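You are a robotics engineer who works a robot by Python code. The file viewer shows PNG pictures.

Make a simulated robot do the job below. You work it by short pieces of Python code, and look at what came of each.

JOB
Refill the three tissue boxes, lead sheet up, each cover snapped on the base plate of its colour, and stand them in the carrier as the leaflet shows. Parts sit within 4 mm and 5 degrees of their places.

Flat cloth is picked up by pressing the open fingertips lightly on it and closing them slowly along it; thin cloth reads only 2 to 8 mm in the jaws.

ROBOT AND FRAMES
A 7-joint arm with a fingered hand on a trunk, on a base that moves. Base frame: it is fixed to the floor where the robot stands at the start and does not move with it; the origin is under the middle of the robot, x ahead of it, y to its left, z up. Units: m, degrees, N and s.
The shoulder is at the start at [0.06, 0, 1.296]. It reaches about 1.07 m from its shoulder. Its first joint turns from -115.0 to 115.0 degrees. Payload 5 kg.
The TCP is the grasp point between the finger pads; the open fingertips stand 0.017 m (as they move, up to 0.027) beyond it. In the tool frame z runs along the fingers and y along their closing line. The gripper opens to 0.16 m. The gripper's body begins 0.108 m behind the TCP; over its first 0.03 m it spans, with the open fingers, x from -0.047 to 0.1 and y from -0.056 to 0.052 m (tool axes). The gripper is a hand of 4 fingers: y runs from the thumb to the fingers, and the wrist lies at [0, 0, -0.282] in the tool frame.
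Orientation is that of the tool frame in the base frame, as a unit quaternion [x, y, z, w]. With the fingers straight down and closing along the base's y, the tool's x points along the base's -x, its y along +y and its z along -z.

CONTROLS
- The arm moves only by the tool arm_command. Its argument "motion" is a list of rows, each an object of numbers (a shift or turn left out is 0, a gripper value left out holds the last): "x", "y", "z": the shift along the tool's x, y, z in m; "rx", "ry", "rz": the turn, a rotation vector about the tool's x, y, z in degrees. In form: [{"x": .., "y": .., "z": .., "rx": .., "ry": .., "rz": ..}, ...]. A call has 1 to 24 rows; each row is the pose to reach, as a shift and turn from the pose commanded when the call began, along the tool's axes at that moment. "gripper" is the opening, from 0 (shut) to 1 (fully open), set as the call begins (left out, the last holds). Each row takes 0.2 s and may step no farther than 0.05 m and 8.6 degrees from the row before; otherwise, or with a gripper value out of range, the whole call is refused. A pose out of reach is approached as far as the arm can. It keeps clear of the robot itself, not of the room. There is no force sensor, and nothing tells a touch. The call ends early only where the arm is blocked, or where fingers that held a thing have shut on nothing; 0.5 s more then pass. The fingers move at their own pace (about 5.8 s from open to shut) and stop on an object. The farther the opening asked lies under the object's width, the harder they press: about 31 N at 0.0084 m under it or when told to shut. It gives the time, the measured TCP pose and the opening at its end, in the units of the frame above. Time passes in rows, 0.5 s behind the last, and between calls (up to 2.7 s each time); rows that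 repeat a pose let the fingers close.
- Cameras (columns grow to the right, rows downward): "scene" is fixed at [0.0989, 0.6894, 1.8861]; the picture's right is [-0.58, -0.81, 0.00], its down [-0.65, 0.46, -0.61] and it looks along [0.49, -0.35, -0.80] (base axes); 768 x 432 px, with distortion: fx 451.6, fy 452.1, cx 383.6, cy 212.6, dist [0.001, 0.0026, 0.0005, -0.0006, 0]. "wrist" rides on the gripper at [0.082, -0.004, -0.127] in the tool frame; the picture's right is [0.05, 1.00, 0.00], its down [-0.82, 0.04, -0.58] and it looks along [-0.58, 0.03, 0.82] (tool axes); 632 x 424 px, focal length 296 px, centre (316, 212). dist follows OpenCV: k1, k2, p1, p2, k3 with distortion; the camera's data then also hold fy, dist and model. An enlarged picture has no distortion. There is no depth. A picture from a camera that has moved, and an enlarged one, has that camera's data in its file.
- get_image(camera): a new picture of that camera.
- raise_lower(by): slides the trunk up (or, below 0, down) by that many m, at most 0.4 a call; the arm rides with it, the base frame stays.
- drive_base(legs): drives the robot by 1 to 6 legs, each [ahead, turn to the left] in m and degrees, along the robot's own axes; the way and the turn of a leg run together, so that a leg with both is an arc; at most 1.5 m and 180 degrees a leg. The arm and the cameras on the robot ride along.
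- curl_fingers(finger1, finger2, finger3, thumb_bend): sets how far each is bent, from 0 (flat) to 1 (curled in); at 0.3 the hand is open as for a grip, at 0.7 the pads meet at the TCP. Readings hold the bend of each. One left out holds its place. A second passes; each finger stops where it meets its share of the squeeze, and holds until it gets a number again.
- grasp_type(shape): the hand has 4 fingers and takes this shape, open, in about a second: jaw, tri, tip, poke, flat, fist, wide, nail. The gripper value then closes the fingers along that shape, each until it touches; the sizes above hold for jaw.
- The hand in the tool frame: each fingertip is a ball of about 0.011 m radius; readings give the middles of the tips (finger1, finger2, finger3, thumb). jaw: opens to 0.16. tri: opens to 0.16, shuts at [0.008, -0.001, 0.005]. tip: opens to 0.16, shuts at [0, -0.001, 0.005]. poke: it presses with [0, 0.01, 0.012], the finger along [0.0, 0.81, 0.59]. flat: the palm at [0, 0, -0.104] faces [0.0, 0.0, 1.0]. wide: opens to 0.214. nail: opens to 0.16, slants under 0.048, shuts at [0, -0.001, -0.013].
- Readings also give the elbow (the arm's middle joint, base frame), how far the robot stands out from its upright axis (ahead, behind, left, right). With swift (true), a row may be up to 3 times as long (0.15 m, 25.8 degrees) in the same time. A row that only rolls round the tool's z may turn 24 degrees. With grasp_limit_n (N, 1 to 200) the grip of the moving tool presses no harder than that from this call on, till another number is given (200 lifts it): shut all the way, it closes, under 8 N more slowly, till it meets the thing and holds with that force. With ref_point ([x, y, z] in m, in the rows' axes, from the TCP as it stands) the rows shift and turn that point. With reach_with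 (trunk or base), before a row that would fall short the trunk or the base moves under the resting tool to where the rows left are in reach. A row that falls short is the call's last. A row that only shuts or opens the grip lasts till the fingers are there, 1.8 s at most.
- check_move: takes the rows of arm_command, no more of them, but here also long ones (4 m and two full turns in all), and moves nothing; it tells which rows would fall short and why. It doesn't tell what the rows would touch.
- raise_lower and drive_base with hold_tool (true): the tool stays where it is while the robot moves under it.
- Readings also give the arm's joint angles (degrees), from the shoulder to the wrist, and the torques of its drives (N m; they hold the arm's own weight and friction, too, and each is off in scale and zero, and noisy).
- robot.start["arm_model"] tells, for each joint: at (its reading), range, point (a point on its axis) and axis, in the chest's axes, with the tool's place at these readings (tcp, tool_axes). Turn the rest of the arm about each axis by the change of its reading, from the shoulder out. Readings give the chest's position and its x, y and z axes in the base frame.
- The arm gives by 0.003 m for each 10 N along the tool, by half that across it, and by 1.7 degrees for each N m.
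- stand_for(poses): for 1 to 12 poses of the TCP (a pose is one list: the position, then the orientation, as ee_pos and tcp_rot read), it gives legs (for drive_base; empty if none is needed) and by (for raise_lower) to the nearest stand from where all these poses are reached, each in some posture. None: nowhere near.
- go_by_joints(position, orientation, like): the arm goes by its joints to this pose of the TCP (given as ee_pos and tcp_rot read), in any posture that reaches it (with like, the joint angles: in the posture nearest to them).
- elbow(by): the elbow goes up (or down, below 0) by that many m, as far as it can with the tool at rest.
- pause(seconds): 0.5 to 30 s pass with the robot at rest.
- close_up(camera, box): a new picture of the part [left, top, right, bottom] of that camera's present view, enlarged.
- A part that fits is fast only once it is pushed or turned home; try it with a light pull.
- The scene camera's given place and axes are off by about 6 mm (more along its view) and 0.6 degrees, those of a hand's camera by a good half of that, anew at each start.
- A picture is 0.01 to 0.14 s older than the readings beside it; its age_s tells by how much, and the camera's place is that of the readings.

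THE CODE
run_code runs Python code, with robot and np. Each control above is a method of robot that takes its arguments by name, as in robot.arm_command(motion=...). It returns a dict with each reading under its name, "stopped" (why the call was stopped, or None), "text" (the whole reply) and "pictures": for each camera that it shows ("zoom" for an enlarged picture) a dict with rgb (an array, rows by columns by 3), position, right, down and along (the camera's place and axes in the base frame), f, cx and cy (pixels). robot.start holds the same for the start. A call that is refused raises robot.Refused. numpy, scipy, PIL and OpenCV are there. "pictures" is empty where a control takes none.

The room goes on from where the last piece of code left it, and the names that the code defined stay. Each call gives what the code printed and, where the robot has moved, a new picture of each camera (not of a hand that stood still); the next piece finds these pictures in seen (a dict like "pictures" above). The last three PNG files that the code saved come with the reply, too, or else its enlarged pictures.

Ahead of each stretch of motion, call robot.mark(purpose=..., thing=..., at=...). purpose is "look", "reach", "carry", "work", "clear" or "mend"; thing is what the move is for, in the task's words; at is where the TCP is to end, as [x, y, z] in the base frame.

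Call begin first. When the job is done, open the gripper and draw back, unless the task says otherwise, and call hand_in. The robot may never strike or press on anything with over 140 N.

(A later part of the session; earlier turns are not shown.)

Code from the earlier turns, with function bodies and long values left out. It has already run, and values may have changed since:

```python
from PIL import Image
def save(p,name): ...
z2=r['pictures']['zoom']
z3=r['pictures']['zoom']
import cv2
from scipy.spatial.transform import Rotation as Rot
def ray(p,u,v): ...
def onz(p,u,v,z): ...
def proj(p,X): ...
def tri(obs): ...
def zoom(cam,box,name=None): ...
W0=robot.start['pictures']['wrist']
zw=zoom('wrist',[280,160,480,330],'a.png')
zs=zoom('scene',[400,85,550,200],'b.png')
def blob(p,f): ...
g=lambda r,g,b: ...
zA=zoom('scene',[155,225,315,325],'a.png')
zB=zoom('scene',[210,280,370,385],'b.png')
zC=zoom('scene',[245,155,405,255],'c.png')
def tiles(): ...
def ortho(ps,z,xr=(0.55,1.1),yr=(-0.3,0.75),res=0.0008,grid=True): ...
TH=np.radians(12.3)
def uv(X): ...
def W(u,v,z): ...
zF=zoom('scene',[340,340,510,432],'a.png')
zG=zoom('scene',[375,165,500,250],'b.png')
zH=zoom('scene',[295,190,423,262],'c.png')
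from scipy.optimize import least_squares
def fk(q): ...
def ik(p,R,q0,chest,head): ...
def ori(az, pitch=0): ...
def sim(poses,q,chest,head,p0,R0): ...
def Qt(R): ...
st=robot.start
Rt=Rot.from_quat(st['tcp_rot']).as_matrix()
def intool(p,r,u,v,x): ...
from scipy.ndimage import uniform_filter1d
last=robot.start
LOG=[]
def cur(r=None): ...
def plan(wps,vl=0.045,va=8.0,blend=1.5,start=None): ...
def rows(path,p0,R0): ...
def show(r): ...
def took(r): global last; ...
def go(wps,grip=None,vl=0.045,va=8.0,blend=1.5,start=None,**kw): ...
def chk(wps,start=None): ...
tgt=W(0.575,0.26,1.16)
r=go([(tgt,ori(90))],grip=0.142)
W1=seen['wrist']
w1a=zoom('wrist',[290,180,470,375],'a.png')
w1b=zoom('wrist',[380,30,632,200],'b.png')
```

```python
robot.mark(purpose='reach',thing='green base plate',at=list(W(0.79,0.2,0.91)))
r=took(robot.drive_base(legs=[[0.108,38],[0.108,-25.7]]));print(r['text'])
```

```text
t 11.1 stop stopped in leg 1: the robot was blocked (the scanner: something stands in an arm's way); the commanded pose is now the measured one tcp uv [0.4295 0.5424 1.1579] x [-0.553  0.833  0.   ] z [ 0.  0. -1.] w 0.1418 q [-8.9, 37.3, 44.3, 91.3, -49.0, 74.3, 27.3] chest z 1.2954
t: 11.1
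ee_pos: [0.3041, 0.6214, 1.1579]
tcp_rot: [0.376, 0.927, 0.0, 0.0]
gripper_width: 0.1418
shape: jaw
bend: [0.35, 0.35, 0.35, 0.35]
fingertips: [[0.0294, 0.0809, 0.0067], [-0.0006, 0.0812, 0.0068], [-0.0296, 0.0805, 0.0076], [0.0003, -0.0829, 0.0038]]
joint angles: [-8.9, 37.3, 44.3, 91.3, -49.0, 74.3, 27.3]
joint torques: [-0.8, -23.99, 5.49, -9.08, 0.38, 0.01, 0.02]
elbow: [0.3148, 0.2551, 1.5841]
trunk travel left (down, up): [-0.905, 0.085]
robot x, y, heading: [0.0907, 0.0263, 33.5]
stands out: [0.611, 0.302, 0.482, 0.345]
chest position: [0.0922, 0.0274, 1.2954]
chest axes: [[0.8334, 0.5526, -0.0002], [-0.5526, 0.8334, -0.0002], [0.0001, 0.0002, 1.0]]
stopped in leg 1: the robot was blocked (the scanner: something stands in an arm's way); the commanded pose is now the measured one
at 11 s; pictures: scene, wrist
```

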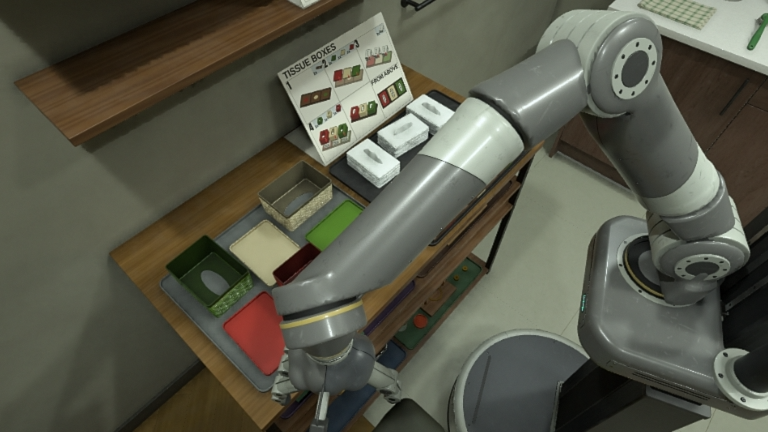

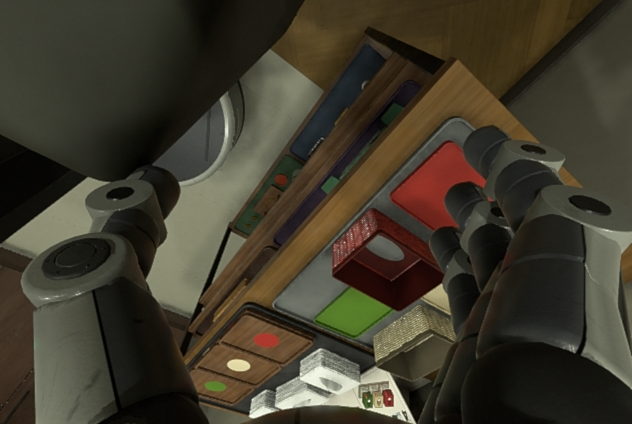

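```python
W2=seen['wrist'];r2=last
a=zoom('scene',[330,350,475,432],'a.png')
b=zoom('wrist',[0,0,330,230],'b.png')
w2a=zoom('wrist',[170,270,400,424],'c.png')
for z in [0.9,1.0,1.05,1.1,1.15,1.2]:
    print(z,'scene',uv(onz(zF,300,276,z))[:2],uv(onz(zF,140,432,z))[:2],uv(onz(zF,476,430,z))[:2],'wrist',uv(onz(W2,115,182,z))[:2],uv(onz(W2,295,25,z))[:2],uv(onz(W2,0,135,z))[:2])
p,R=cur();print('thumb',uv(p+R@np.array(last['fingertips'][3])))
```

```text
0.9 scene [0.3846 0.4244] [0.3945 0.5224] [0.2843 0.4221] wrist [0.2704 0.2556] [0.3749 0.5785] [0.1256 0.2385]
1.0 scene [0.3703 0.4475] [0.3792 0.5356] [0.2802 0.4454] wrist [0.2994 0.3468] [0.3768 0.5859] [0.1921 0.3341]
1.05 scene [0.3631 0.4591] [0.3715 0.5422] [0.2781 0.4571] wrist [0.3139 0.3923] [0.3778 0.5896] [0.2254 0.3819]
1.1 scene [0.356  0.4706] [0.3638 0.5488] [0.276  0.4688] wrist [0.3284 0.4379] [0.3787 0.5933] [0.2587 0.4296]
1.15 scene [0.3488 0.4822] [0.3562 0.5554] [0.274  0.4805] wrist [0.3429 0.4834] [0.3797 0.597 ] [0.292  0.4774]
1.2 scene [0.3417 0.4938] [0.3485 0.562 ] [0.2719 0.4922] wrist [0.3574 0.529 ] [0.3807 0.6007] [0.3253 0.5252]
thumb [0.3602 0.4968 1.1541]
at 11 s; pictures: a.png, b.png, c.png
```

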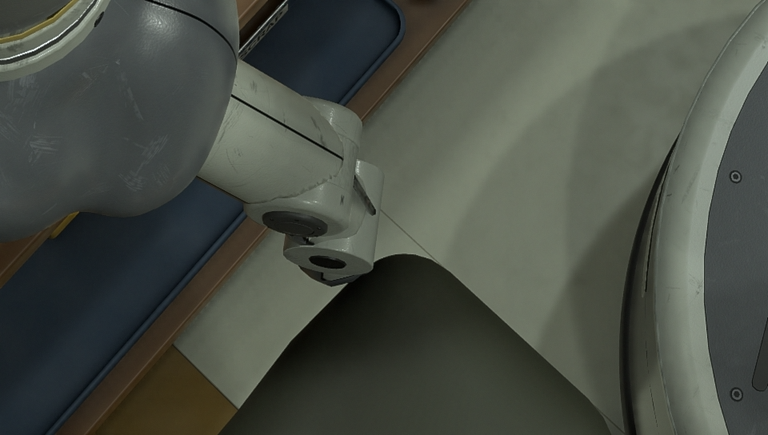

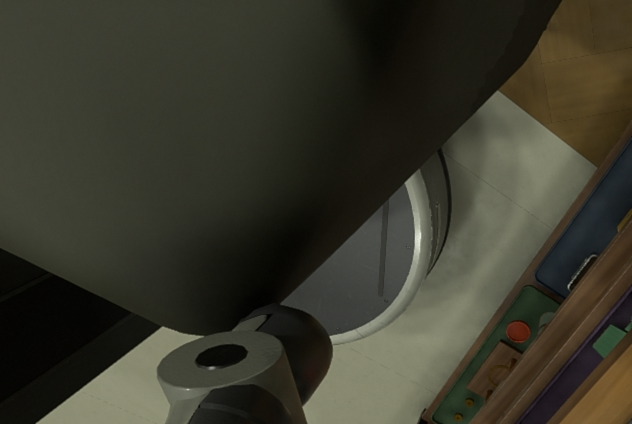

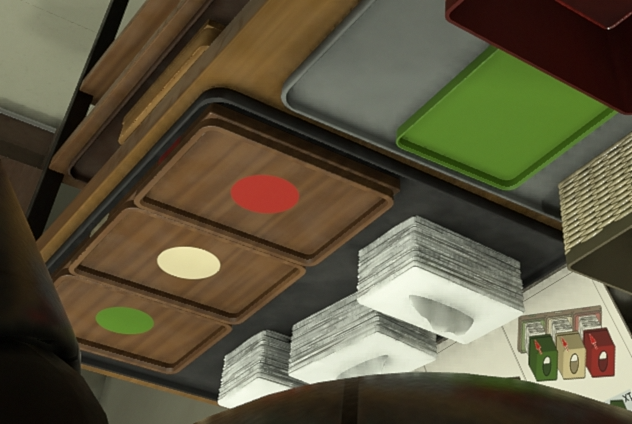

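```python
w2b=zoom('wrist',[320,110,520,330])
r=took(robot.drive_base(legs=[[0.115,-21.2]]));print(r['text'])
```

```text
t 12.9 stop None tcp uv [0.7136 0.4094 1.1579] x [-0.218  0.976  0.004] z [-0.001  0.004 -1.   ] w 0.1426 q [-8.9, 37.3, 44.2, 91.2, -48.9, 74.3, 27.3] chest z 1.2962
t: 12.9
ee_pos: [0.61, 0.552, 1.1579]
tcp_rot: [0.538, 0.843, 0.001, -0.002]
gripper_width: 0.1426
shape: jaw
bend: [0.35, 0.35, 0.35, 0.35]
fingertips: [[0.0294, 0.0809, 0.0067], [-0.0006, 0.0812, 0.0068], [-0.0296, 0.0805, 0.0076], [0.0, -0.0834, 0.0043]]
joint angles: [-8.9, 37.3, 44.2, 91.2, -48.9, 74.3, 27.3]
joint torques: [-0.07, -23.64, 5.76, -9.25, 0.03, -0.14, -0.06]
elbow: [0.4856, 0.2034, 1.587]
trunk travel left (down, up): [-0.905, 0.085]
robot x, y, heading: [0.2016, 0.0712, 12.8]
stands out: [0.611, 0.302, 0.482, 0.345]
chest position: [0.1976, 0.0724, 1.2962]
chest axes: [[0.9757, 0.219, -0.0005], [-0.219, 0.9757, 0.0], [0.0005, 0.0001, 1.0]]
at 13 s; pictures: scene, wrist, 042_zoom.png
```

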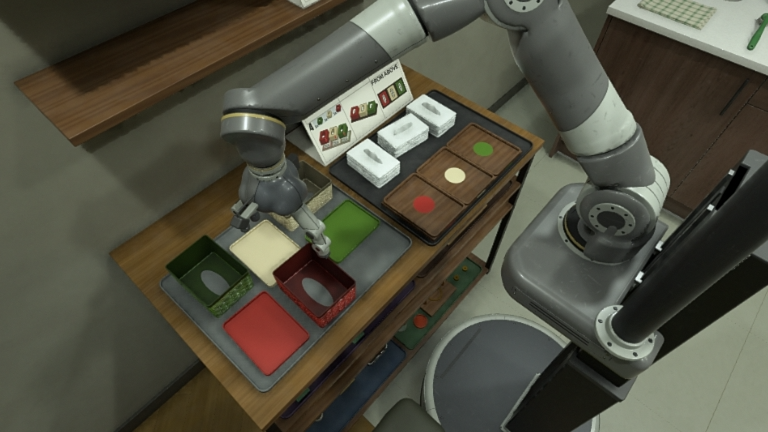

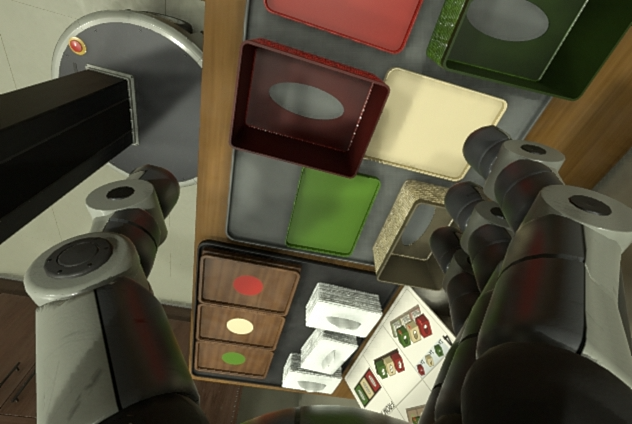

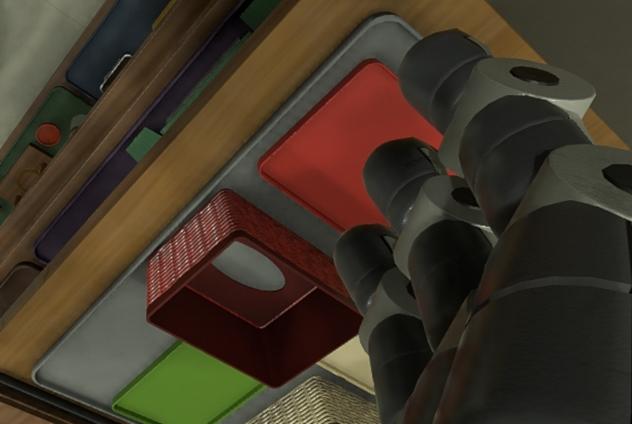

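```python
W3=seen['wrist'];r3=last
w3a=zoom('wrist',[180,230,400,400],'a.png')
w3b=zoom('wrist',[220,0,520,200],'b.png')
w3c=zoom('wrist',[260,140,470,290],'c.png')
def score(rgb,col):
    im=cv2.GaussianBlur(np.asarray(rgb).astype(np.float32),(0,0),0.7);r,g,b=im[...,0],im[...,1],im[...,2];s=r+g+b+20
    if col=='green': return (g-b)/s*4*((g-r)>0)
    if col=='red': return (r-g)/s*3*((g-b)/s<0.06)
    if col=='beige': return np.clip((r+g)/2/150,0,1.3)*((g-b)>8)*(abs(r-g)<30)
def dot(p,col,X):
    c=proj(p,X)[0];im=np.asarray(p['rgb']).astype(np.float32);im=cv2.GaussianBlur(im,(0,0),0.8)
    rad=0.03*p['f']/np.linalg.norm(X-p['position'])
    yy,xx=np.mgrid[:im.shape[0],:im.shape[1]];d=np.hypot(xx-c[0],yy-c[1])
    r,g,b=im[...,0],im[...,1],im[...,2]
    s={'green':(g-r)/(r+g+b),'red':(r-2*g+b)/(r+g+b),'beige':g}[col]
    hi=np.percentile(s[d<rad],85);lo=np.median(s[(d>1.3*rad)&(d<1.8*rad)])
    m=((s>(hi+lo)/2)&(d<2*rad)).astype(np.uint8)
    n,l,stt,cc=cv2.connectedComponentsWithStats(m);i=1+np.argmax(stt[1:,4]);return cc[i],stt[i,4]/rad**2/np.pi
D0={'red':W(.688,-.012,.888),'beige':W(.689,-.158,.888),'green':W(.69,-.304,.888)}
PO=[]
for key,p,cols in [('S',z3,'red beige green'),('S',zs,'beige green'),('S',zG,'red beige'),('W0',zw,'green'),('W1',w1a,'red beige green'),('W2',w2a,'red beige green'),('W3',w3a,'red beige green')]:
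    for c in cols.split():
        a,q=dot(p,c,D0[c]);PO.append((key,p,c,a));print(key,c,a,round(q,2),uv(onz(p,*a,0.888)))
for c in D0:
    X,e=tri([(p,*a) for k,p,cc,a in PO if cc==c and k!='S']);print(c,uv(X),np.round(e,4))
```

```text
S red [354.8363 317.7426] 0.81 [ 0.6876 -0.0092  0.888 ]
S beige [434.392  243.4652] 0.8 [ 0.6881 -0.1561  0.888 ]
S green [506.421 176.051] 0.78 [ 0.6888 -0.3033  0.888 ]
S beige [307.1777 341.3085] 0.79 [ 0.6879 -0.1561  0.888 ]
S green [413.7218 241.7159] 0.78 [ 0.6885 -0.3032  0.888 ]
S red [313.5475 200.9376] 0.81 [ 0.6872 -0.0091  0.888 ]
S beige [472.6278  52.4601] 0.79 [ 0.6877 -0.1559  0.888 ]
W0 green [320.207  165.0987] 0.82 [ 0.676 -0.295  0.888]
W1 red [292.4062 130.0825] 0.79 [0.6806 0.0061 0.888 ]
W1 beige [270.9293 245.1404] 0.74 [ 0.682  -0.1354  0.888 ]
W1 green [254.7794 332.3795] 0.7 [ 0.6835 -0.2762  0.888 ]
W2 red [264.4626 193.6572] 0.7 [0.6739 0.0148 0.888 ]
W2 beige [188.3137 262.3838] 0.72 [ 0.6749 -0.1257  0.888 ]
W2 green [124.243 320.105] 0.7 [ 0.6758 -0.2657  0.888 ]
W3 red [211.058  137.9154] 0.75 [0.6838 0.0072 0.888 ]
W3 beige [190.769  239.6112] 0.74 [ 0.6851 -0.1347  0.888 ]
W3 green [174.9331 319.8958] 0.71 [ 0.6867 -0.2767  0.888 ]
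red [ 0.6837 -0.005   0.8758] [0.0007 0.001  0.0015]
beige [ 0.6852 -0.1515  0.8753] [0.0007 0.0012 0.0017]
green [ 0.6859 -0.2936  0.8769] [0.0008 0.0007 0.0017 0.0021]
at 13 s; pictures: a.png, b.png, c.png
```

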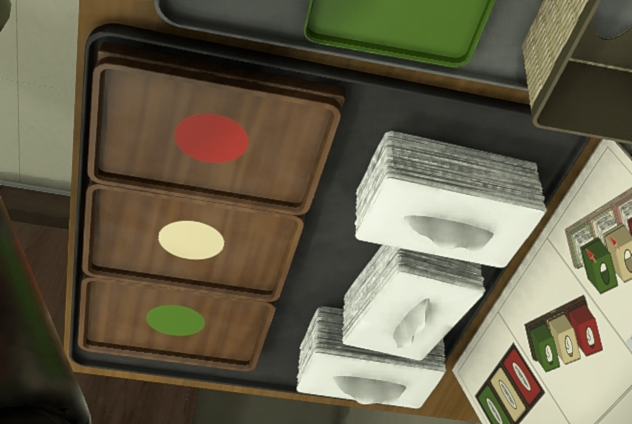

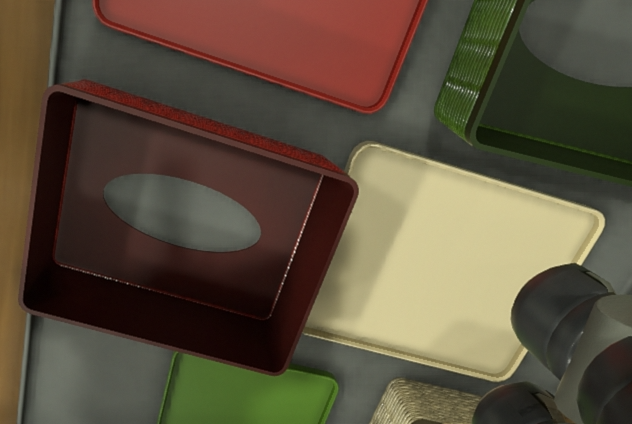

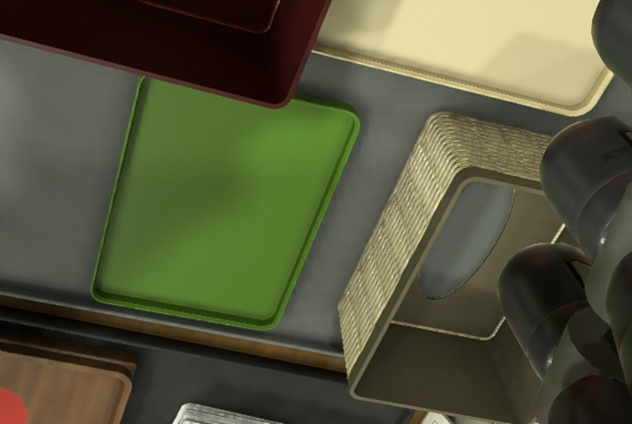

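```python
from scipy.spatial import ConvexHull
from scipy.ndimage import map_coordinates
PAR={'S':np.zeros(6),'M':np.zeros(6),'zt':np.array([0.864]),'plate':np.array([0.174,0.126,0.010,0.011]),'cover':np.array([0.166,0.118,0.082,0.008]),'car':np.array([0.685,-0.15,0.,0.147,0.876])}
SIG={'S':np.r_[.006,.006,.01,np.radians([.6,.6,.6])],'M':np.r_[.0035,.0035,.005,np.radians([.4,.4,.4])],'plate':np.array([.02,.02,.003,.003]),'cover':np.array([.02,.02,.02,.003])}
PRI={k:PAR[k].copy() for k in SIG}
def addpose(k):
    PAR[k]=np.zeros(6);SIG[k]=np.r_[.0007,.0007,.0007,np.radians([.12,.12,.12])];PRI[k]=np.zeros(6)
for k in ['W0','W1','W2','W3']: addpose(k)
def cam(key,p,P=None):
    P=P or PAR
    M=np.array([p['right'],p['down'],p['along']]).T;uu,_,vv=np.linalg.svd(M);M=uu@vv
    c=P['S'] if key=='S' else P['M']+P.get(key,0)
    M2=M@Rot.from_rotvec(c[3:]).as_matrix();q=dict(p)
    q.update(position=np.array(p['position'])+M@c[:3],right=M2[:,0],down=M2[:,1],along=M2[:,2],cx=p['cx']-0.5,cy=p['cy']-0.5);return q
def dotX(P,c):
    u,v,y,pt,z=P['car'];k={'red':1,'beige':0,'green':-1}[c]
    return W(u-np.sin(y)*k*pt,v+np.cos(y)*k*pt,z)
# contour samples: rows (a,b,cx,cy,h): local = (a*(L/2-r)+cx*r, b*(W/2-r)+cy*r, h*H)
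def ring(h,n=10):
    o=[]
    for (a,b,t0) in [(1,1,0),(-1,1,90),(-1,-1,180),(1,-1,270)]:
        for t in np.radians(np.linspace(t0,t0+90,5)): o.append((a,b,np.cos(t),np.sin(t),h))
        a2,b2=-b,a
        for s in np.linspace(0,1,n+2)[1:-1]: o.append((a+(a2-a)*s,b+(b2-b)*s,np.cos(t),np.sin(t),h))
    return np.array(o)
RING=np.r_[ring(0),ring(1)]
def frame(P,name):
    a=P[name]
    if len(a)==3: return W(a[0],a[1],P['zt'][0]),Rot.from_euler('z',TH+a[2]).as_matrix()
    if len(a)==4: return W(a[0],a[1],a[3]),Rot.from_euler('z',TH+a[2]).as_matrix()
    return a[:3],Rot.from_rotvec(a[3:]).as_matrix()
def pts(P,name,S):
    L,Wd,H,r=P[name.split('_')[0]]
    loc=np.c_[S[:,0]*(L/2-r)+S[:,2]*r,S[:,1]*(Wd/2-r)+S[:,3]*r,S[:,4]*H]
    o,R=frame(P,name);return loc@R.T+o
def isc(c,col):
    r,g,b=c;s=r+g+b+10
    if col=='green': return g>r*1.08 and (g-b)/s>0.14
    if col=='red': return (r-g)/s>0.17 and (g-b)/s<0.09
    if col=='beige': return (g-b)/s>0.035 and abs(r-g)/s<0.04
    if col=='white': return s>330 and abs(r-b)/s<0.04
    return True
def edges(key,p,name,col,win=0.004,S=None,strict=True):
    c=cam(key,p);im=cv2.GaussianBlur(np.asarray(p['rgb']).astype(np.float32),(0,0),0.8);h,w=im.shape[:2]
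    if S is None:
        x=proj(c,pts(PAR,name,RING));eq=ConvexHull(x).equations;d=x@eq[:,:2].T+eq[:,2];k=d.max(1)>-0.02
        S=RING[k];x=x[k];N=np.array([eq[dd>-0.02,:2].mean(0) for dd in d[k]]);N/=np.linalg.norm(N,axis=1)[:,None]
    else:
        x=proj(c,pts(PAR,name,S));S2=S.copy();S2[:,2]-=S[:,3]*.05;S2[:,3]+=S[:,2]*.05;T=proj(c,pts(PAR,name,S2))-x;T/=np.linalg.norm(T,axis=1)[:,None];N=np.c_[-T[:,1],T[:,0]]
    n=max(2.5,win*p['f']/np.linalg.norm(frame(PAR,name)[0]-c['position']));ts=np.arange(-n-2,n+2.01,0.25);out=[]
    for s,a,nn in zip(S,x,N):
        q=a+ts[:,None]*nn
        if q.min()<1 or q[:,0].max()>w-2 or q[:,1].max()>h-2: continue
        pr=np.stack([map_coordinates(im[...,k],[q[:,1],q[:,0]],order=1) for k in range(3)],1)
        f=np.c_[pr/(pr.sum(1,keepdims=True)+30)*3,np.log(pr.sum(1)+30)*(1 if col in('beige','white',None) else 0.3)]
        g=np.linalg.norm(f[4:]-f[:-4],axis=1);g[:6]=0;g[-6:]=0;i=np.argmax(g)
        if g[i]<0.04 or i<=6 or i>=len(g)-7: continue
        if strict and col:
            ci,co=pr[max(i+2-8,0)],pr[min(i+2+10,len(pr)-1)]
            if not isc(ci,col) or (isc(co,col) and (col!='beige' or co.sum()>0.7*ci.sum())): continue
        j=np.arange(i-4,i+5);wt=np.clip(g[j]-0.5*g[i],0,None);t=(ts[j+2]*wt).sum()/wt.sum()
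        out.append(np.r_[s,a+t*nn,nn])
    return (key,p,name,np.array(out).reshape(-1,9))
def solve(free,EO,PO=(),verbose=True):
    sz=[len(PAR[k]) for k in free];x0=np.concatenate([PAR[k] for k in free])
    def un(x):
        P=dict(PAR);i=0
        for k,n in zip(free,sz): P[k]=x[i:i+n].copy();i+=n
        return P
    def f(x):
        P=un(x);res=[];cs={}
        for key,p,c,a in PO: res.append((proj(cam(key,p,P),dotX(P,c))[0]-a)/0.6)
        for key,p,name,E in EO:
            if len(E)==0: continue
            if id(p) not in cs: cs[id(p)]=cam(key,p,P)
            e=((proj(cs[id(p)],pts(P,name,E[:,:5]))-E[:,5:7])*E[:,7:9]).sum(1)
            res.append(np.sign(e)*np.sqrt(np.log1p((e/1.0)**2))*0.7)
        for k in free:
            if k in SIG: res.append((P[k]-PRI[k])/SIG[k])
            else: res.append((P[k]-PAR[k])/0.2)
        return np.concatenate(res)
    s=least_squares(f,x0,x_scale=0.001,max_nfev=40);PAR.update(un(s.x))
    sd=np.sqrt(np.diag(np.linalg.inv(s.jac.T@s.jac)));i=0
    if verbose:
        print('rms',np.sqrt(np.mean(s.fun**2)),len(s.fun))
        for k,n in zip(free,sz): print(k,PAR[k],'sd',sd[i:i+n]);i+=n
def draw(key,p,names,fn,EO=(),sc=2):
    im=cv2.resize(np.asarray(p['rgb']).astype(np.uint8),None,fx=sc,fy=sc,interpolation=cv2.INTER_CUBIC);c=cam(key,p)
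    for nm in names:
        for h in (0,1):
            x=(proj(c,pts(PAR,nm,ring(h)))+.5)*sc-.5;cv2.polylines(im,[np.round(x*16).astype(np.int32)],True,(0,255,255) if h else (255,0,255),1,cv2.LINE_AA,4)
    for k,pp,nm,E in EO:
        if pp is p:
            for e in E: cv2.circle(im,tuple(np.round((e[5:7]+.5)*sc-.5).astype(int)),2,(255,255,0),-1)
    Image.fromarray(im).save(fn)
solve(['S','M','W0','W1','W2','W3','car'],[],PO)
def initc(key,p,cs,z):
    X=np.array([uv(onz(cam(key,p),*a,z)) for a in cs]);print(X.mean(0),X[:,:2].round(3).tolist());return X.mean(0)
zt=PAR['car'][4]-0.012;PAR['zt'][0]=zt
PAR['plate_green']=np.r_[initc('S',zH,[(316,56),(509,192),(250,432),(59,277)],zt+.01)[:2],np.radians(90)]
PAR['plate_red']=np.r_[initc('S',zB,[(275,45),(463,230),(293,394),(104,188)],zt+.01)[:2],0]
PAR['plate_beige']=np.r_[initc('W3',w3b,[(362,144),(508,378)],zt+.01)[:2],0]
PAR['cover_green']=np.r_[initc('S',zA,[(255,42),(443,197),(268,353),(81,180)],zt+.082)[:2],0]
PAR['cover_beige']=np.r_[initc('S',zC,[(285,23),(412,113),(220,268),(91,168)],zt+.082)[:2],np.radians(90)]
PAR['cover_red']=np.r_[initc('W3',w3b,[(50,86),(358,183),(287,374),(21,308)],zt+.082)[:2],0]
NM=['plate_green','plate_red','plate_beige','cover_green','cover_beige','cover_red']
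draw('S',z2,NM,'a.png');draw('W3',w3b,NM,'b.png')
```

```text
rms 0.22161119136008456 75
S [ 0.002   0.0009  0.0062 -0.0069 -0.0015 -0.0062] sd [0.0052 0.0052 0.0075 0.0049 0.0044 0.0045]
M [-0.0001  0.0001 -0.0018 -0.0039 -0.0017  0.0017] sd [0.0025 0.0029 0.0039 0.004  0.004  0.0036]
W0 [-0.0001 -0.      0.      0.0001 -0.0003 -0.    ] sd [0.0007 0.0007 0.0007 0.002  0.0021 0.0021]
W1 [-0.      0.0001 -0.0001 -0.0007 -0.0003  0.0004] sd [0.0007 0.0007 0.0007 0.0018 0.0018 0.0019]
W2 [ 0.0001  0.0001 -0.0001 -0.0012  0.0005 -0.0005] sd [0.0007 0.0007 0.0007 0.0015 0.0016 0.0019]
W3 [-0.0001 -0.0002  0.0001  0.0015 -0.0001  0.0002] sd [0.0007 0.0007 0.0007 0.0015 0.0016 0.0019]
car [ 0.6837 -0.1491  0.0083  0.1457  0.8822] sd [0.0019 0.0021 0.0033 0.0007 0.0052]
[0.7917 0.2078 0.8802] [[0.854, 0.126], [0.733, 0.123], [0.73, 0.29], [0.849, 0.292]]
[0.7188 0.5286 0.8802] [[0.802, 0.468], [0.636, 0.469], [0.635, 0.589], [0.803, 0.588]]
[0.8862 0.3892 0.8802] [[0.801, 0.448], [0.971, 0.33]]
[0.9066 0.5338 0.9522] [[0.99, 0.481], [0.83, 0.471], [0.823, 0.587], [0.983, 0.596]]
[0.9428 0.2302 0.9522] [[1.003, 0.152], [0.887, 0.149], [0.883, 0.308], [0.999, 0.312]]
[0.7096 0.3817 0.9522] [[0.631, 0.439], [0.788, 0.438], [0.79, 0.325], [0.629, 0.325]]
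at 13 s; pictures: a.png, b.png
```

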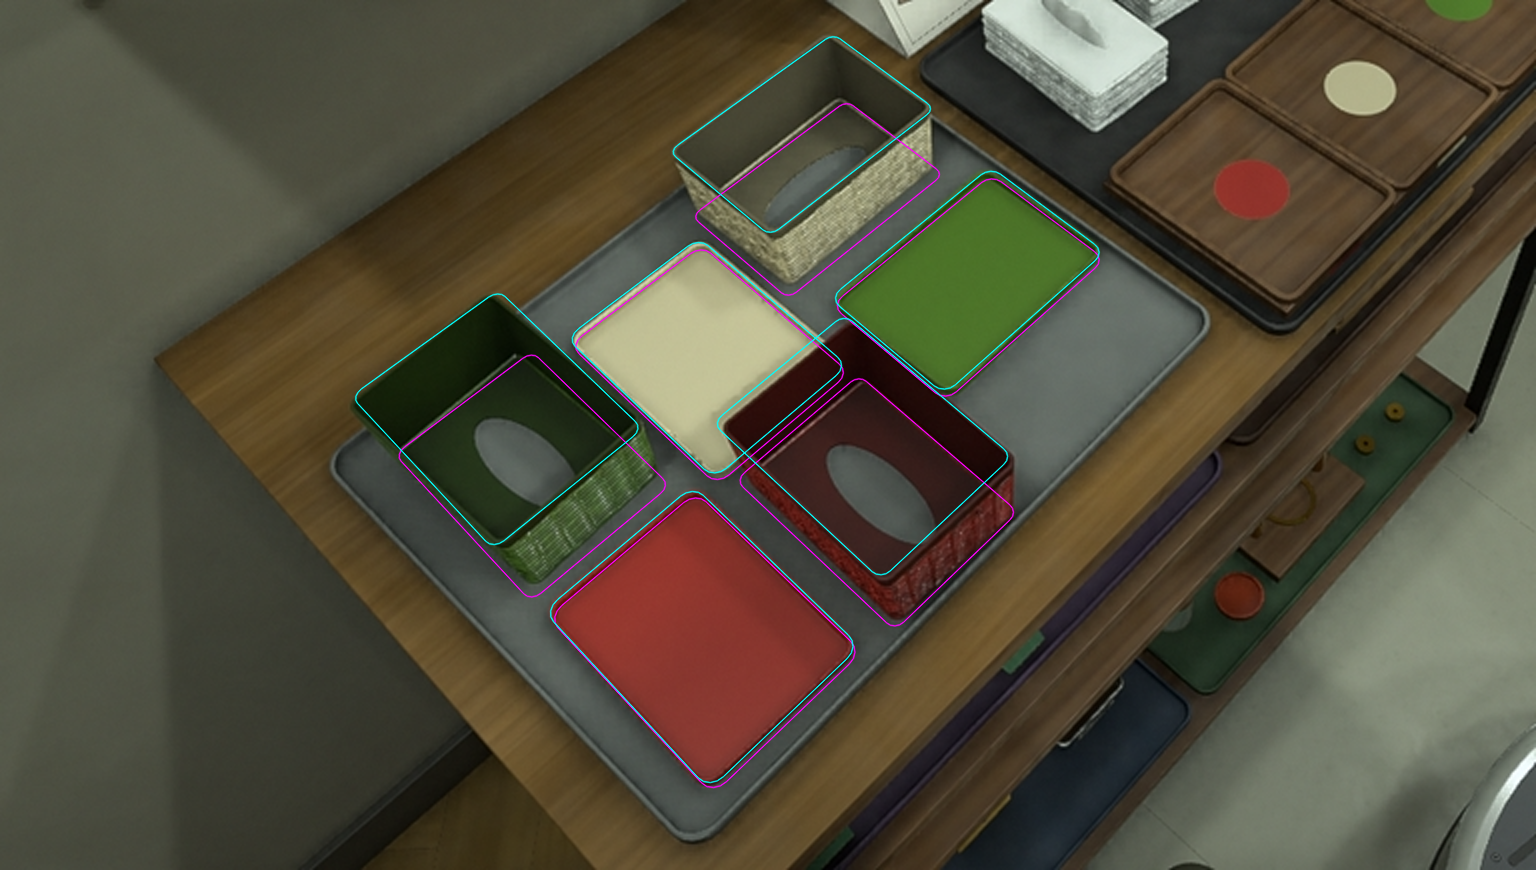

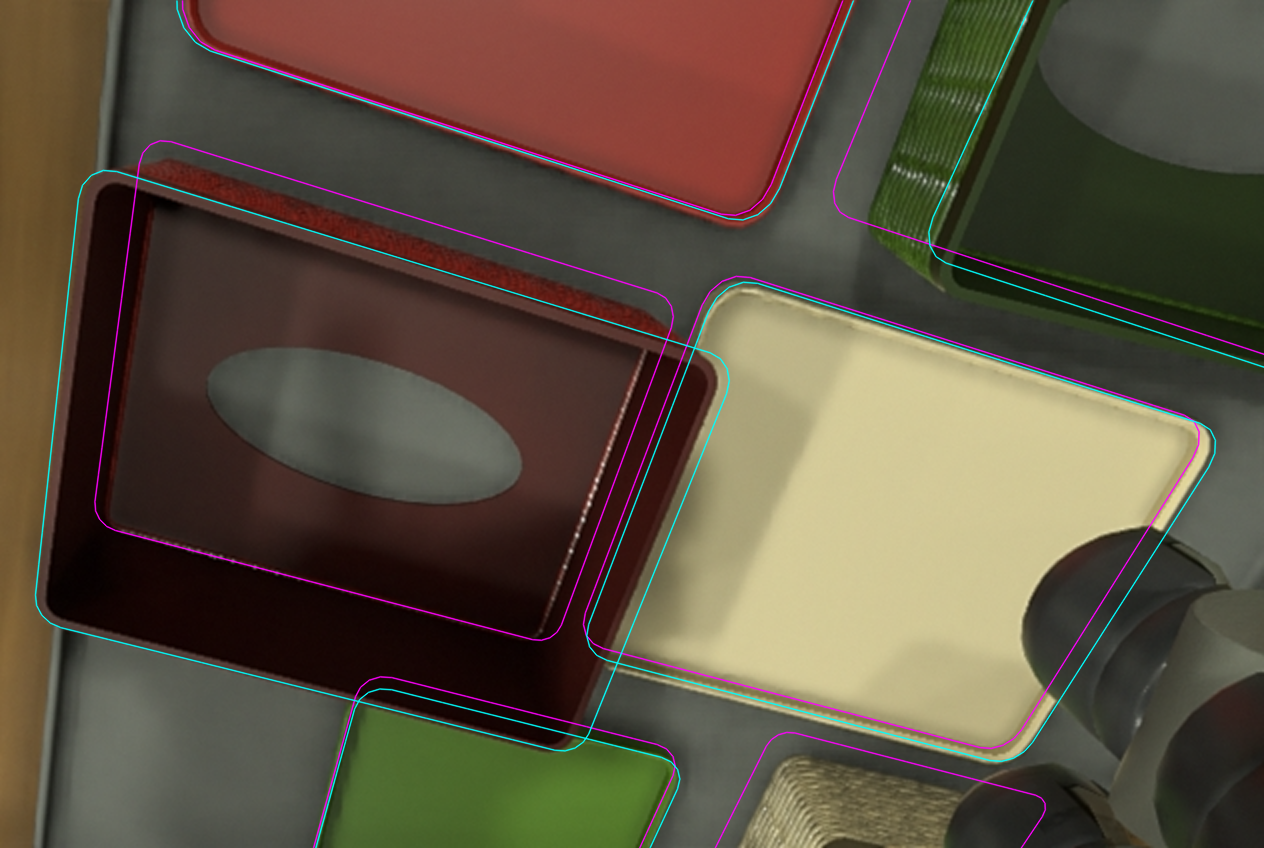

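```python
PAR['cover']=np.array([0.165,0.118,0.078,0.008,0.006]);SIG['cover']=np.array([.02,.02,.02,.003,.005]);PRI['cover']=PAR['cover'].copy()
def pts(P,name,S):
    sh=P[name.split('_')[0]];L,Wd,H,r=sh[:4];t=(sh[4] if len(sh)>4 else 0)*(1-S[:,4])
    loc=np.c_[S[:,0]*(L/2-r-t)+S[:,2]*r,S[:,1]*(Wd/2-r-t)+S[:,3]*r,S[:,4]*H]
    o,R=frame(P,name);return loc@R.T+o
PAR['cover_green'][2]=0.06;PAR['cover_green'][0]+=.003;PAR['cover_beige'][0]+=.003;PAR['cover_beige'][2]+=.025;PAR['plate_green'][2]+=0.022
OB=[('S',zH,'plate_green'),('S',zB,'plate_red'),('S',zA,'plate_beige'),('S',zC,'plate_beige'),('S',zA,'cover_green'),('S',zC,'cover_beige'),('S',zB,'cover_red'),('S',zA,'cover_red'),('S',zH,'cover_red'),
('W1',w1b,'plate_green'),('W1',w1b,'cover_red'),('W1',w1b,'cover_beige'),('W1',w1b,'plate_beige'),('W2',w2a,'plate_green'),('W2',w2b,'plate_red'),('W2',w2b,'cover_red'),('W3',w3b,'plate_red'),('W3',w3b,'plate_beige'),('W3',w3b,'cover_red'),('W3',w3b,'cover_green'),('W3',w3c,'plate_green'),('W3',w3c,'cover_beige')]
FREE=['S','M','W0','W1','W2','W3','car','zt','plate','cover']+NM
for win in [0.007,0.004,0.002]:
    EO=[edges(k,p,n,n.split('_')[1],win) for k,p,n in OB]
    solve(FREE,EO,PO,verbose=win<0.003)
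print([len(e[3]) for e in EO])
draw('S',zA,NM,'a.png',EO);draw('W3',w3b,NM,'b.png',EO);draw('W1',w1b,NM,'c.png',EO)
```

```text
rms 0.35880021045469035 816
S [ 0.0008  0.0002  0.0065 -0.0094 -0.0009 -0.0062] sd [0.0026 0.0032 0.004  0.0021 0.0021 0.0023]
M [ 0.0007 -0.0002 -0.002  -0.0004 -0.0031  0.0004] sd [0.0018 0.0025 0.0035 0.0019 0.0024 0.0026]
W0 [-0.      0.0001 -0.     -0.0003 -0.0001  0.0001] sd [0.0007 0.0007 0.0007 0.002  0.002  0.0021]
W1 [ 0.0001 -0.0003  0.0003 -0.0012 -0.0015  0.0002] sd [0.0006 0.0006 0.0006 0.0015 0.0016 0.0014]
W2 [ 0.0001  0.0001 -0.0006 -0.001   0.0014  0.0001] sd [0.0006 0.0006 0.0006 0.0014 0.0015 0.0015]
W3 [-0.0002  0.0001  0.0003  0.0025 -0.     -0.0003] sd [0.0006 0.0006 0.0005 0.0014 0.0015 0.0014]
car [ 0.6833 -0.1486  0.0076  0.1457  0.8789] sd [0.0014 0.0017 0.0027 0.0004 0.0041]
zt [0.8671] sd [0.0041]
plate [0.1726 0.1278 0.0095 0.0113] sd [0.0005 0.0004 0.0005 0.0004]
cover [0.1652 0.1197 0.0719 0.0083 0.0011] sd [0.0006 0.0005 0.0006 0.0005 0.0003]
plate_green [0.7924 0.2078 1.6059] sd [0.0015 0.0018 0.0032]
plate_red [ 0.7207  0.5298 -0.011 ] sd [0.0019 0.002  0.0033]
plate_beige [0.8861 0.3886 0.0117] sd [0.0019 0.0019 0.0037]
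cover_green [0.9155 0.5334 0.0597] sd [0.0021 0.0021 0.0039]
cover_beige [0.9527 0.226  1.5935] sd [0.0018 0.0019 0.0044]
cover_red [ 0.7098  0.3782 -0.011 ] sd [0.0016 0.0018 0.0032]
[51, 62, 35, 22, 45, 40, 28, 31, 11, 51, 11, 21, 8, 39, 29, 46, 19, 37, 53, 15, 39, 20]
at 13 s; pictures: a.png, b.png, c.png
```

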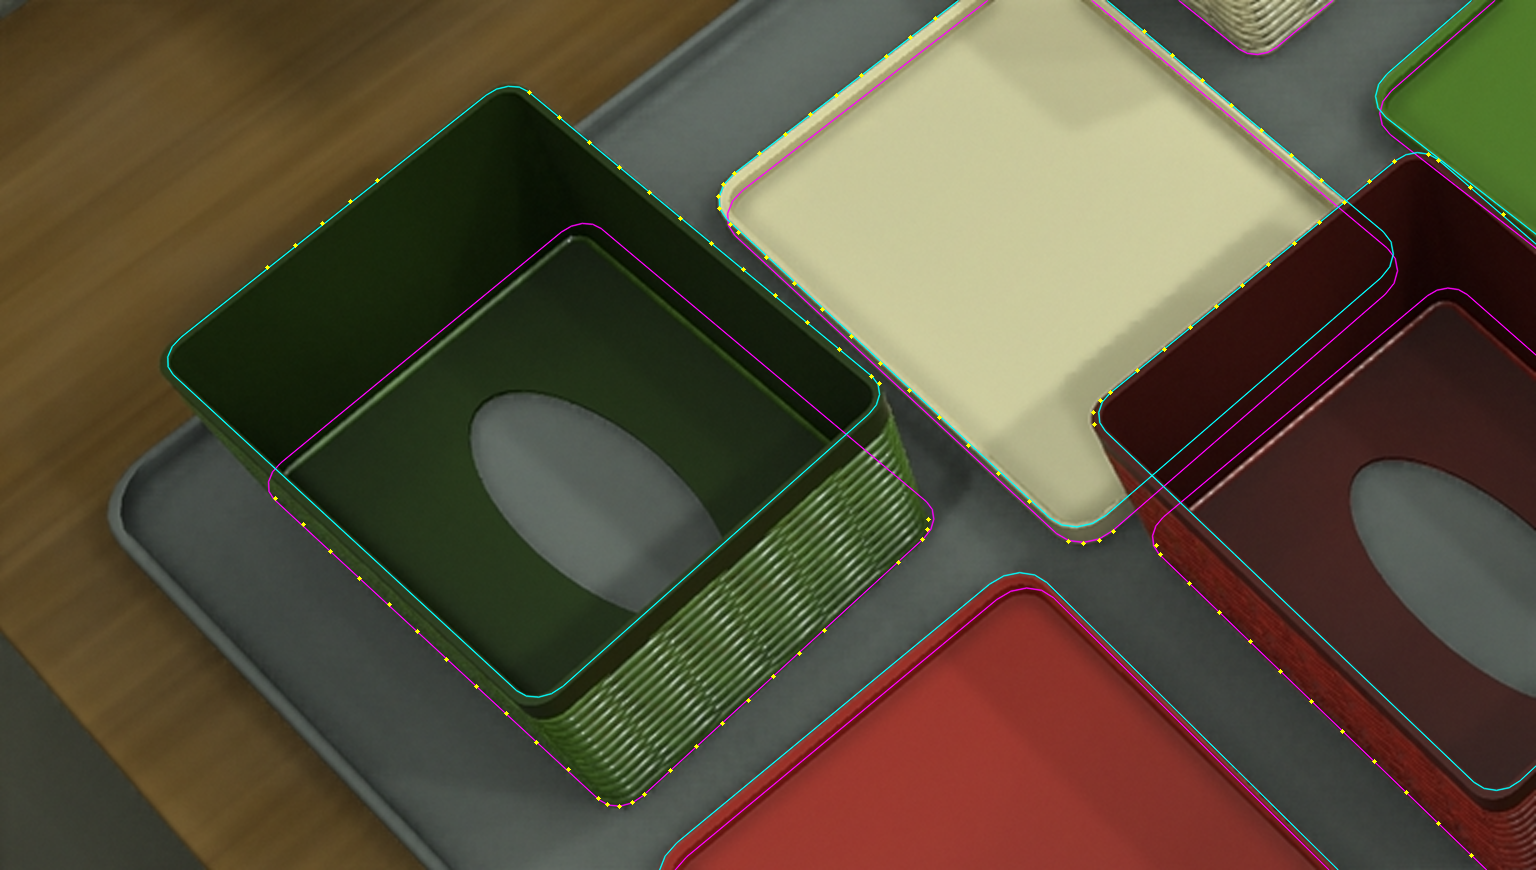

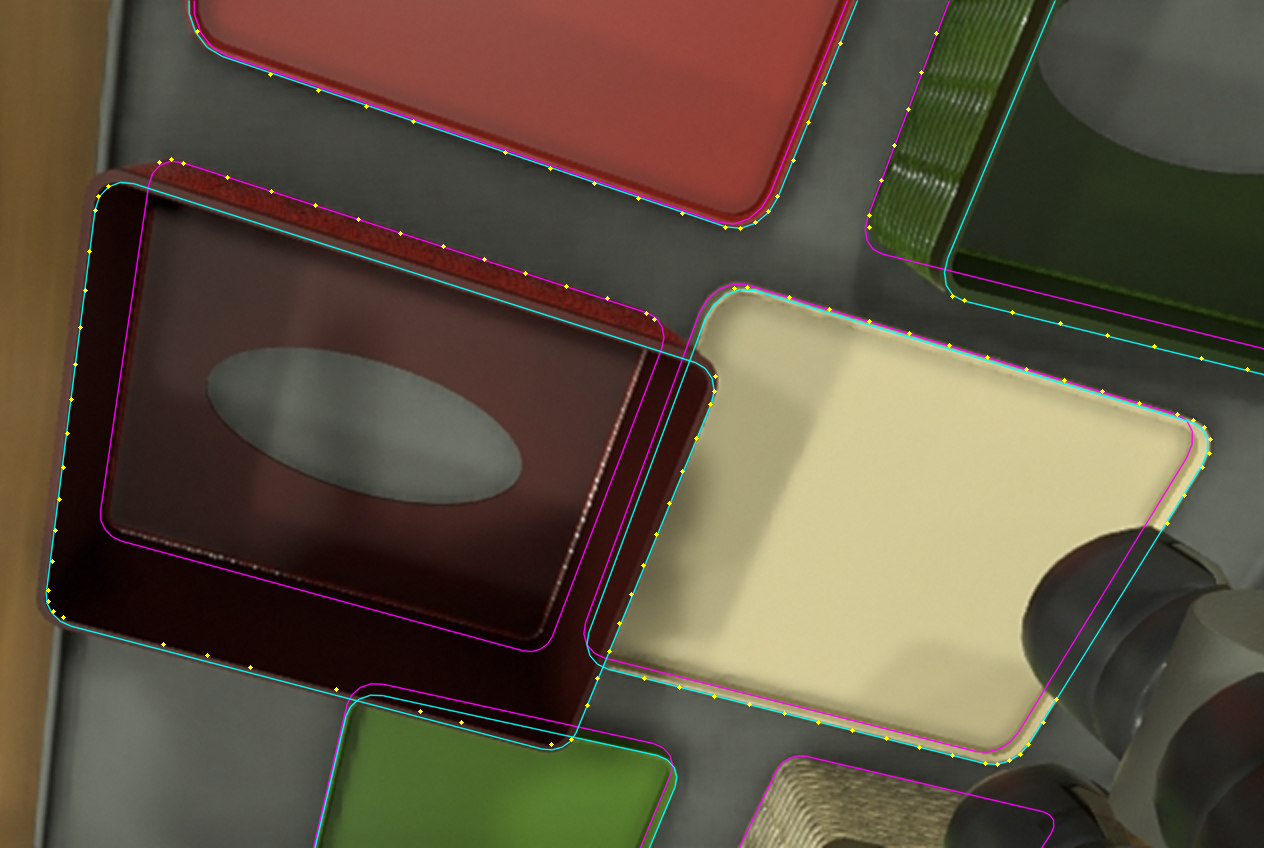

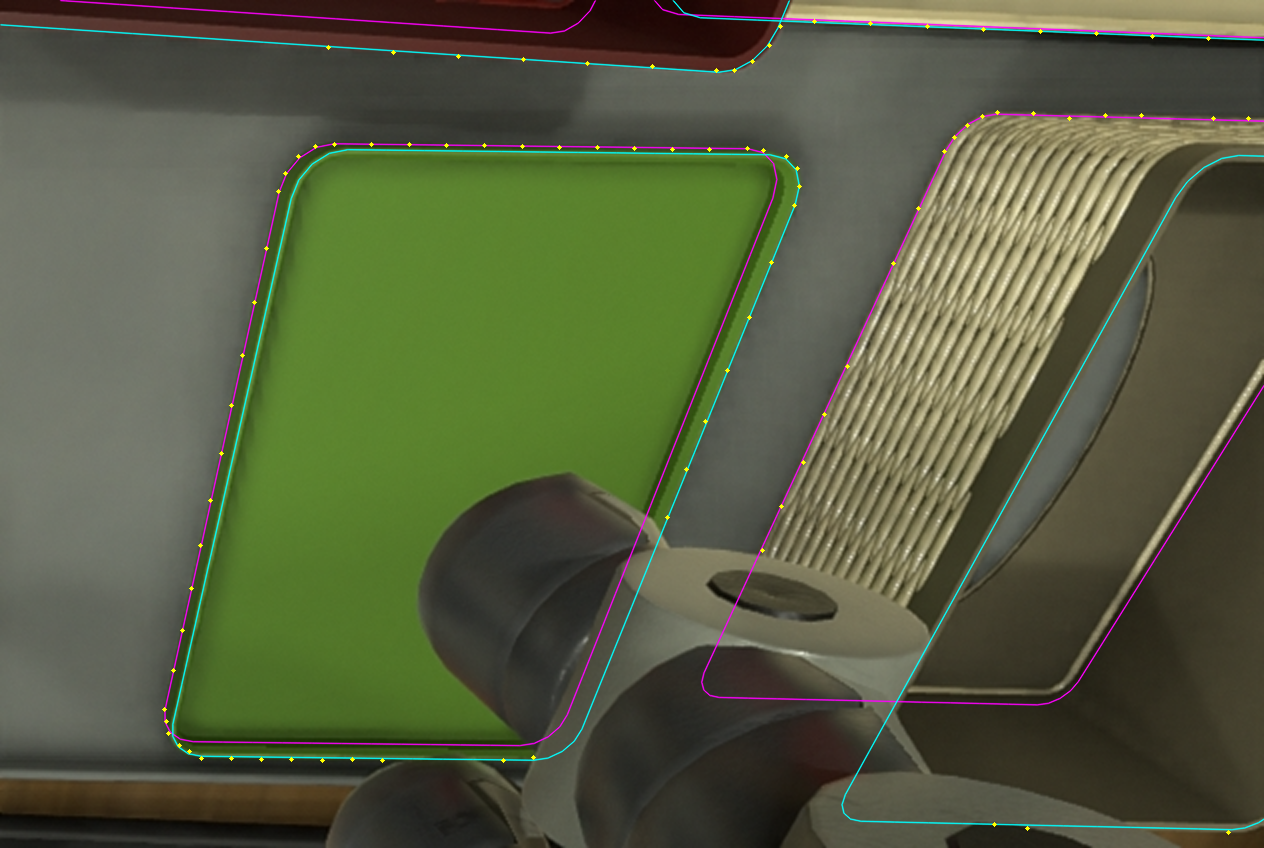

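```python
LEV=Rot.from_euler('x',-0.9,degrees=True).as_matrix()
def gp(u,v,z,az,pitch=0):
    R=ori(az,pitch)@LEV;return W(u,v,z)+R[:,1]*0.001,R
u,v,y=PAR['plate_green'];az=np.degrees(y)
robot.mark(purpose='reach',thing='green base plate',at=list(W(u,v,0.885)))
r=go([gp(u,v,1.0,az),gp(u,v,0.925,az)+(0.03,)],grip=0.142)
print(r['fingertips'],r['joint torques'])
```

```text
t 15.6 stop None tcp uv [0.7924 0.2088 0.9248] x [-0.036  0.999 -0.   ] z [ 0.013  0.    -1.   ] w 0.1426 q [4.7, 53.0, 30.2, 100.9, -53.2, 43.1, 37.1] chest z 1.295
[[0.0294, 0.0809, 0.0067], [-0.0006, 0.0812, 0.0068], [-0.0296, 0.0805, 0.0076], [0.0, -0.0834, 0.0043]] [-0.09, -26.18, 4.97, -6.57, -0.2, -0.25, 0.17]
at 16 s; pictures: scene, wrist
```

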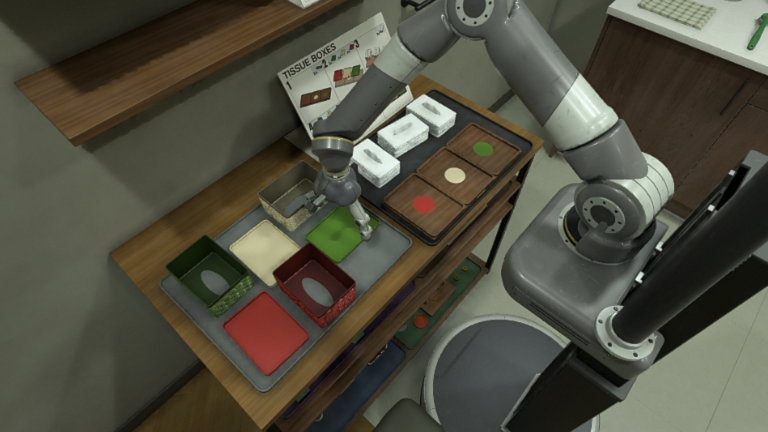

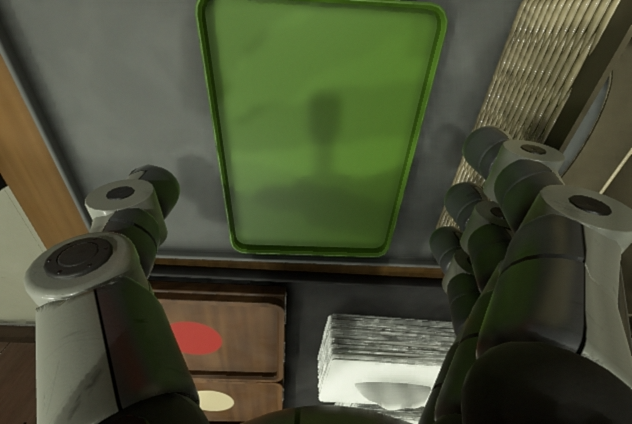

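```python
W4=seen['wrist'];r4=last;addpose('W4')
OB+= [('W4',W4,'plate_green'),('W4',W4,'cover_beige')];FREE+=['W4']
PAR['cover'][:]=[0.166,0.120,0.074,0.008,0.001]
for win in [0.004,0.0015,0.0015]:
    EO=[edges(k,p,n,n.split('_')[1],win if k=='W4' else 0.0015) for k,p,n in OB]
    solve(FREE,EO,PO,verbose=False)
for k in FREE: print(k,PAR[k])
def drawtips(key,p,r,fn,sc=2):
    im=cv2.resize(np.asarray(p['rgb']).astype(np.uint8),None,fx=sc,fy=sc,interpolation=cv2.INTER_CUBIC);c=cam(key,p);P_,R_=cur(r)
    for t in np.array(r['fingertips'])@R_.T+P_:
        d=t-c['position'];D=np.linalg.norm(d);d/=D;a=np.cross(d,[1,0,0.]);a/=np.linalg.norm(a);b=np.cross(d,a);th=np.linspace(0,2*np.pi,40)
        x=(proj(c,t+0.011*(np.cos(th)[:,None]*a+np.sin(th)[:,None]*b))+.5)*sc-.5
        cv2.polylines(im,[np.round(x*16).astype(np.int32)],True,(0,255,255),1,cv2.LINE_AA,4)
    Image.fromarray(im).save(fn)
a=zoom('wrist',[400,110,640,280]);drawtips('W4',a,r4,'a.png')
a=zoom('wrist',[60,140,210,240]);drawtips('W4',a,r4,'b.png')
a=zoom('scene',[270,175,398,250]);drawtips('S',a,r4,'c.png')
```

```text
S [ 0.0019  0.0012  0.0041 -0.0082 -0.0016 -0.0052]
M [ 0.0002 -0.0006 -0.003  -0.001  -0.0031  0.0014]
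W0 [-0.0001  0.0001  0.     -0.0003 -0.0008  0.0001]
W1 [ 0.0004 -0.      0.0005 -0.0014 -0.0013  0.0003]
W2 [ 0.0002  0.0001 -0.0007 -0.001   0.002  -0.0002]
W3 [0.0001 0.0001 0.0005 0.0017 0.0009 0.    ]
car [ 0.6832 -0.1493  0.0072  0.1459  0.8792]
zt [0.8674]
plate [0.1731 0.1282 0.0094 0.0114]
cover [0.165  0.1193 0.0724 0.0079 0.0005]
plate_green [0.7927 0.2076 1.6054]
plate_red [ 0.7209  0.5303 -0.0114]
plate_beige [0.8867 0.3888 0.0105]
cover_green [0.9164 0.5336 0.0589]
cover_beige [0.9536 0.2253 1.5939]
cover_red [ 0.7099  0.3781 -0.011 ]
W4 [-0.0005 -0.0003 -0.0003  0.0009 -0.001  -0.0001]
Traceback (most recent call last):
  File "code20", line 16, in <module>
    a=zoom('wrist',[400,110,640,280]);drawtips('W4',a,r4,'a.png')
  File "code3", line 27, in zoom
    p=robot.close_up(camera=cam,box=box)['pictures']['zoom']
      ~~~~~~~~~~~~~~^^^^^^^^^^^^^^^^^^^^
Refused: 640 is not a number from 0 to 632
at 16 s; pictures: none, as the robot has not moved
```

```python
ta=zoom('wrist',[400,115,600,265]);drawtips('W4',ta,r4,'a.png')
tb=zoom('wrist',[60,140,210,240]);drawtips('W4',tb,r4,'b.png')
tc=zoom('scene',[270,175,398,250]);drawtips('S',tc,r4,'c.png')
```

```text
at 16 s; pictures: a.png, b.png, c.png
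```

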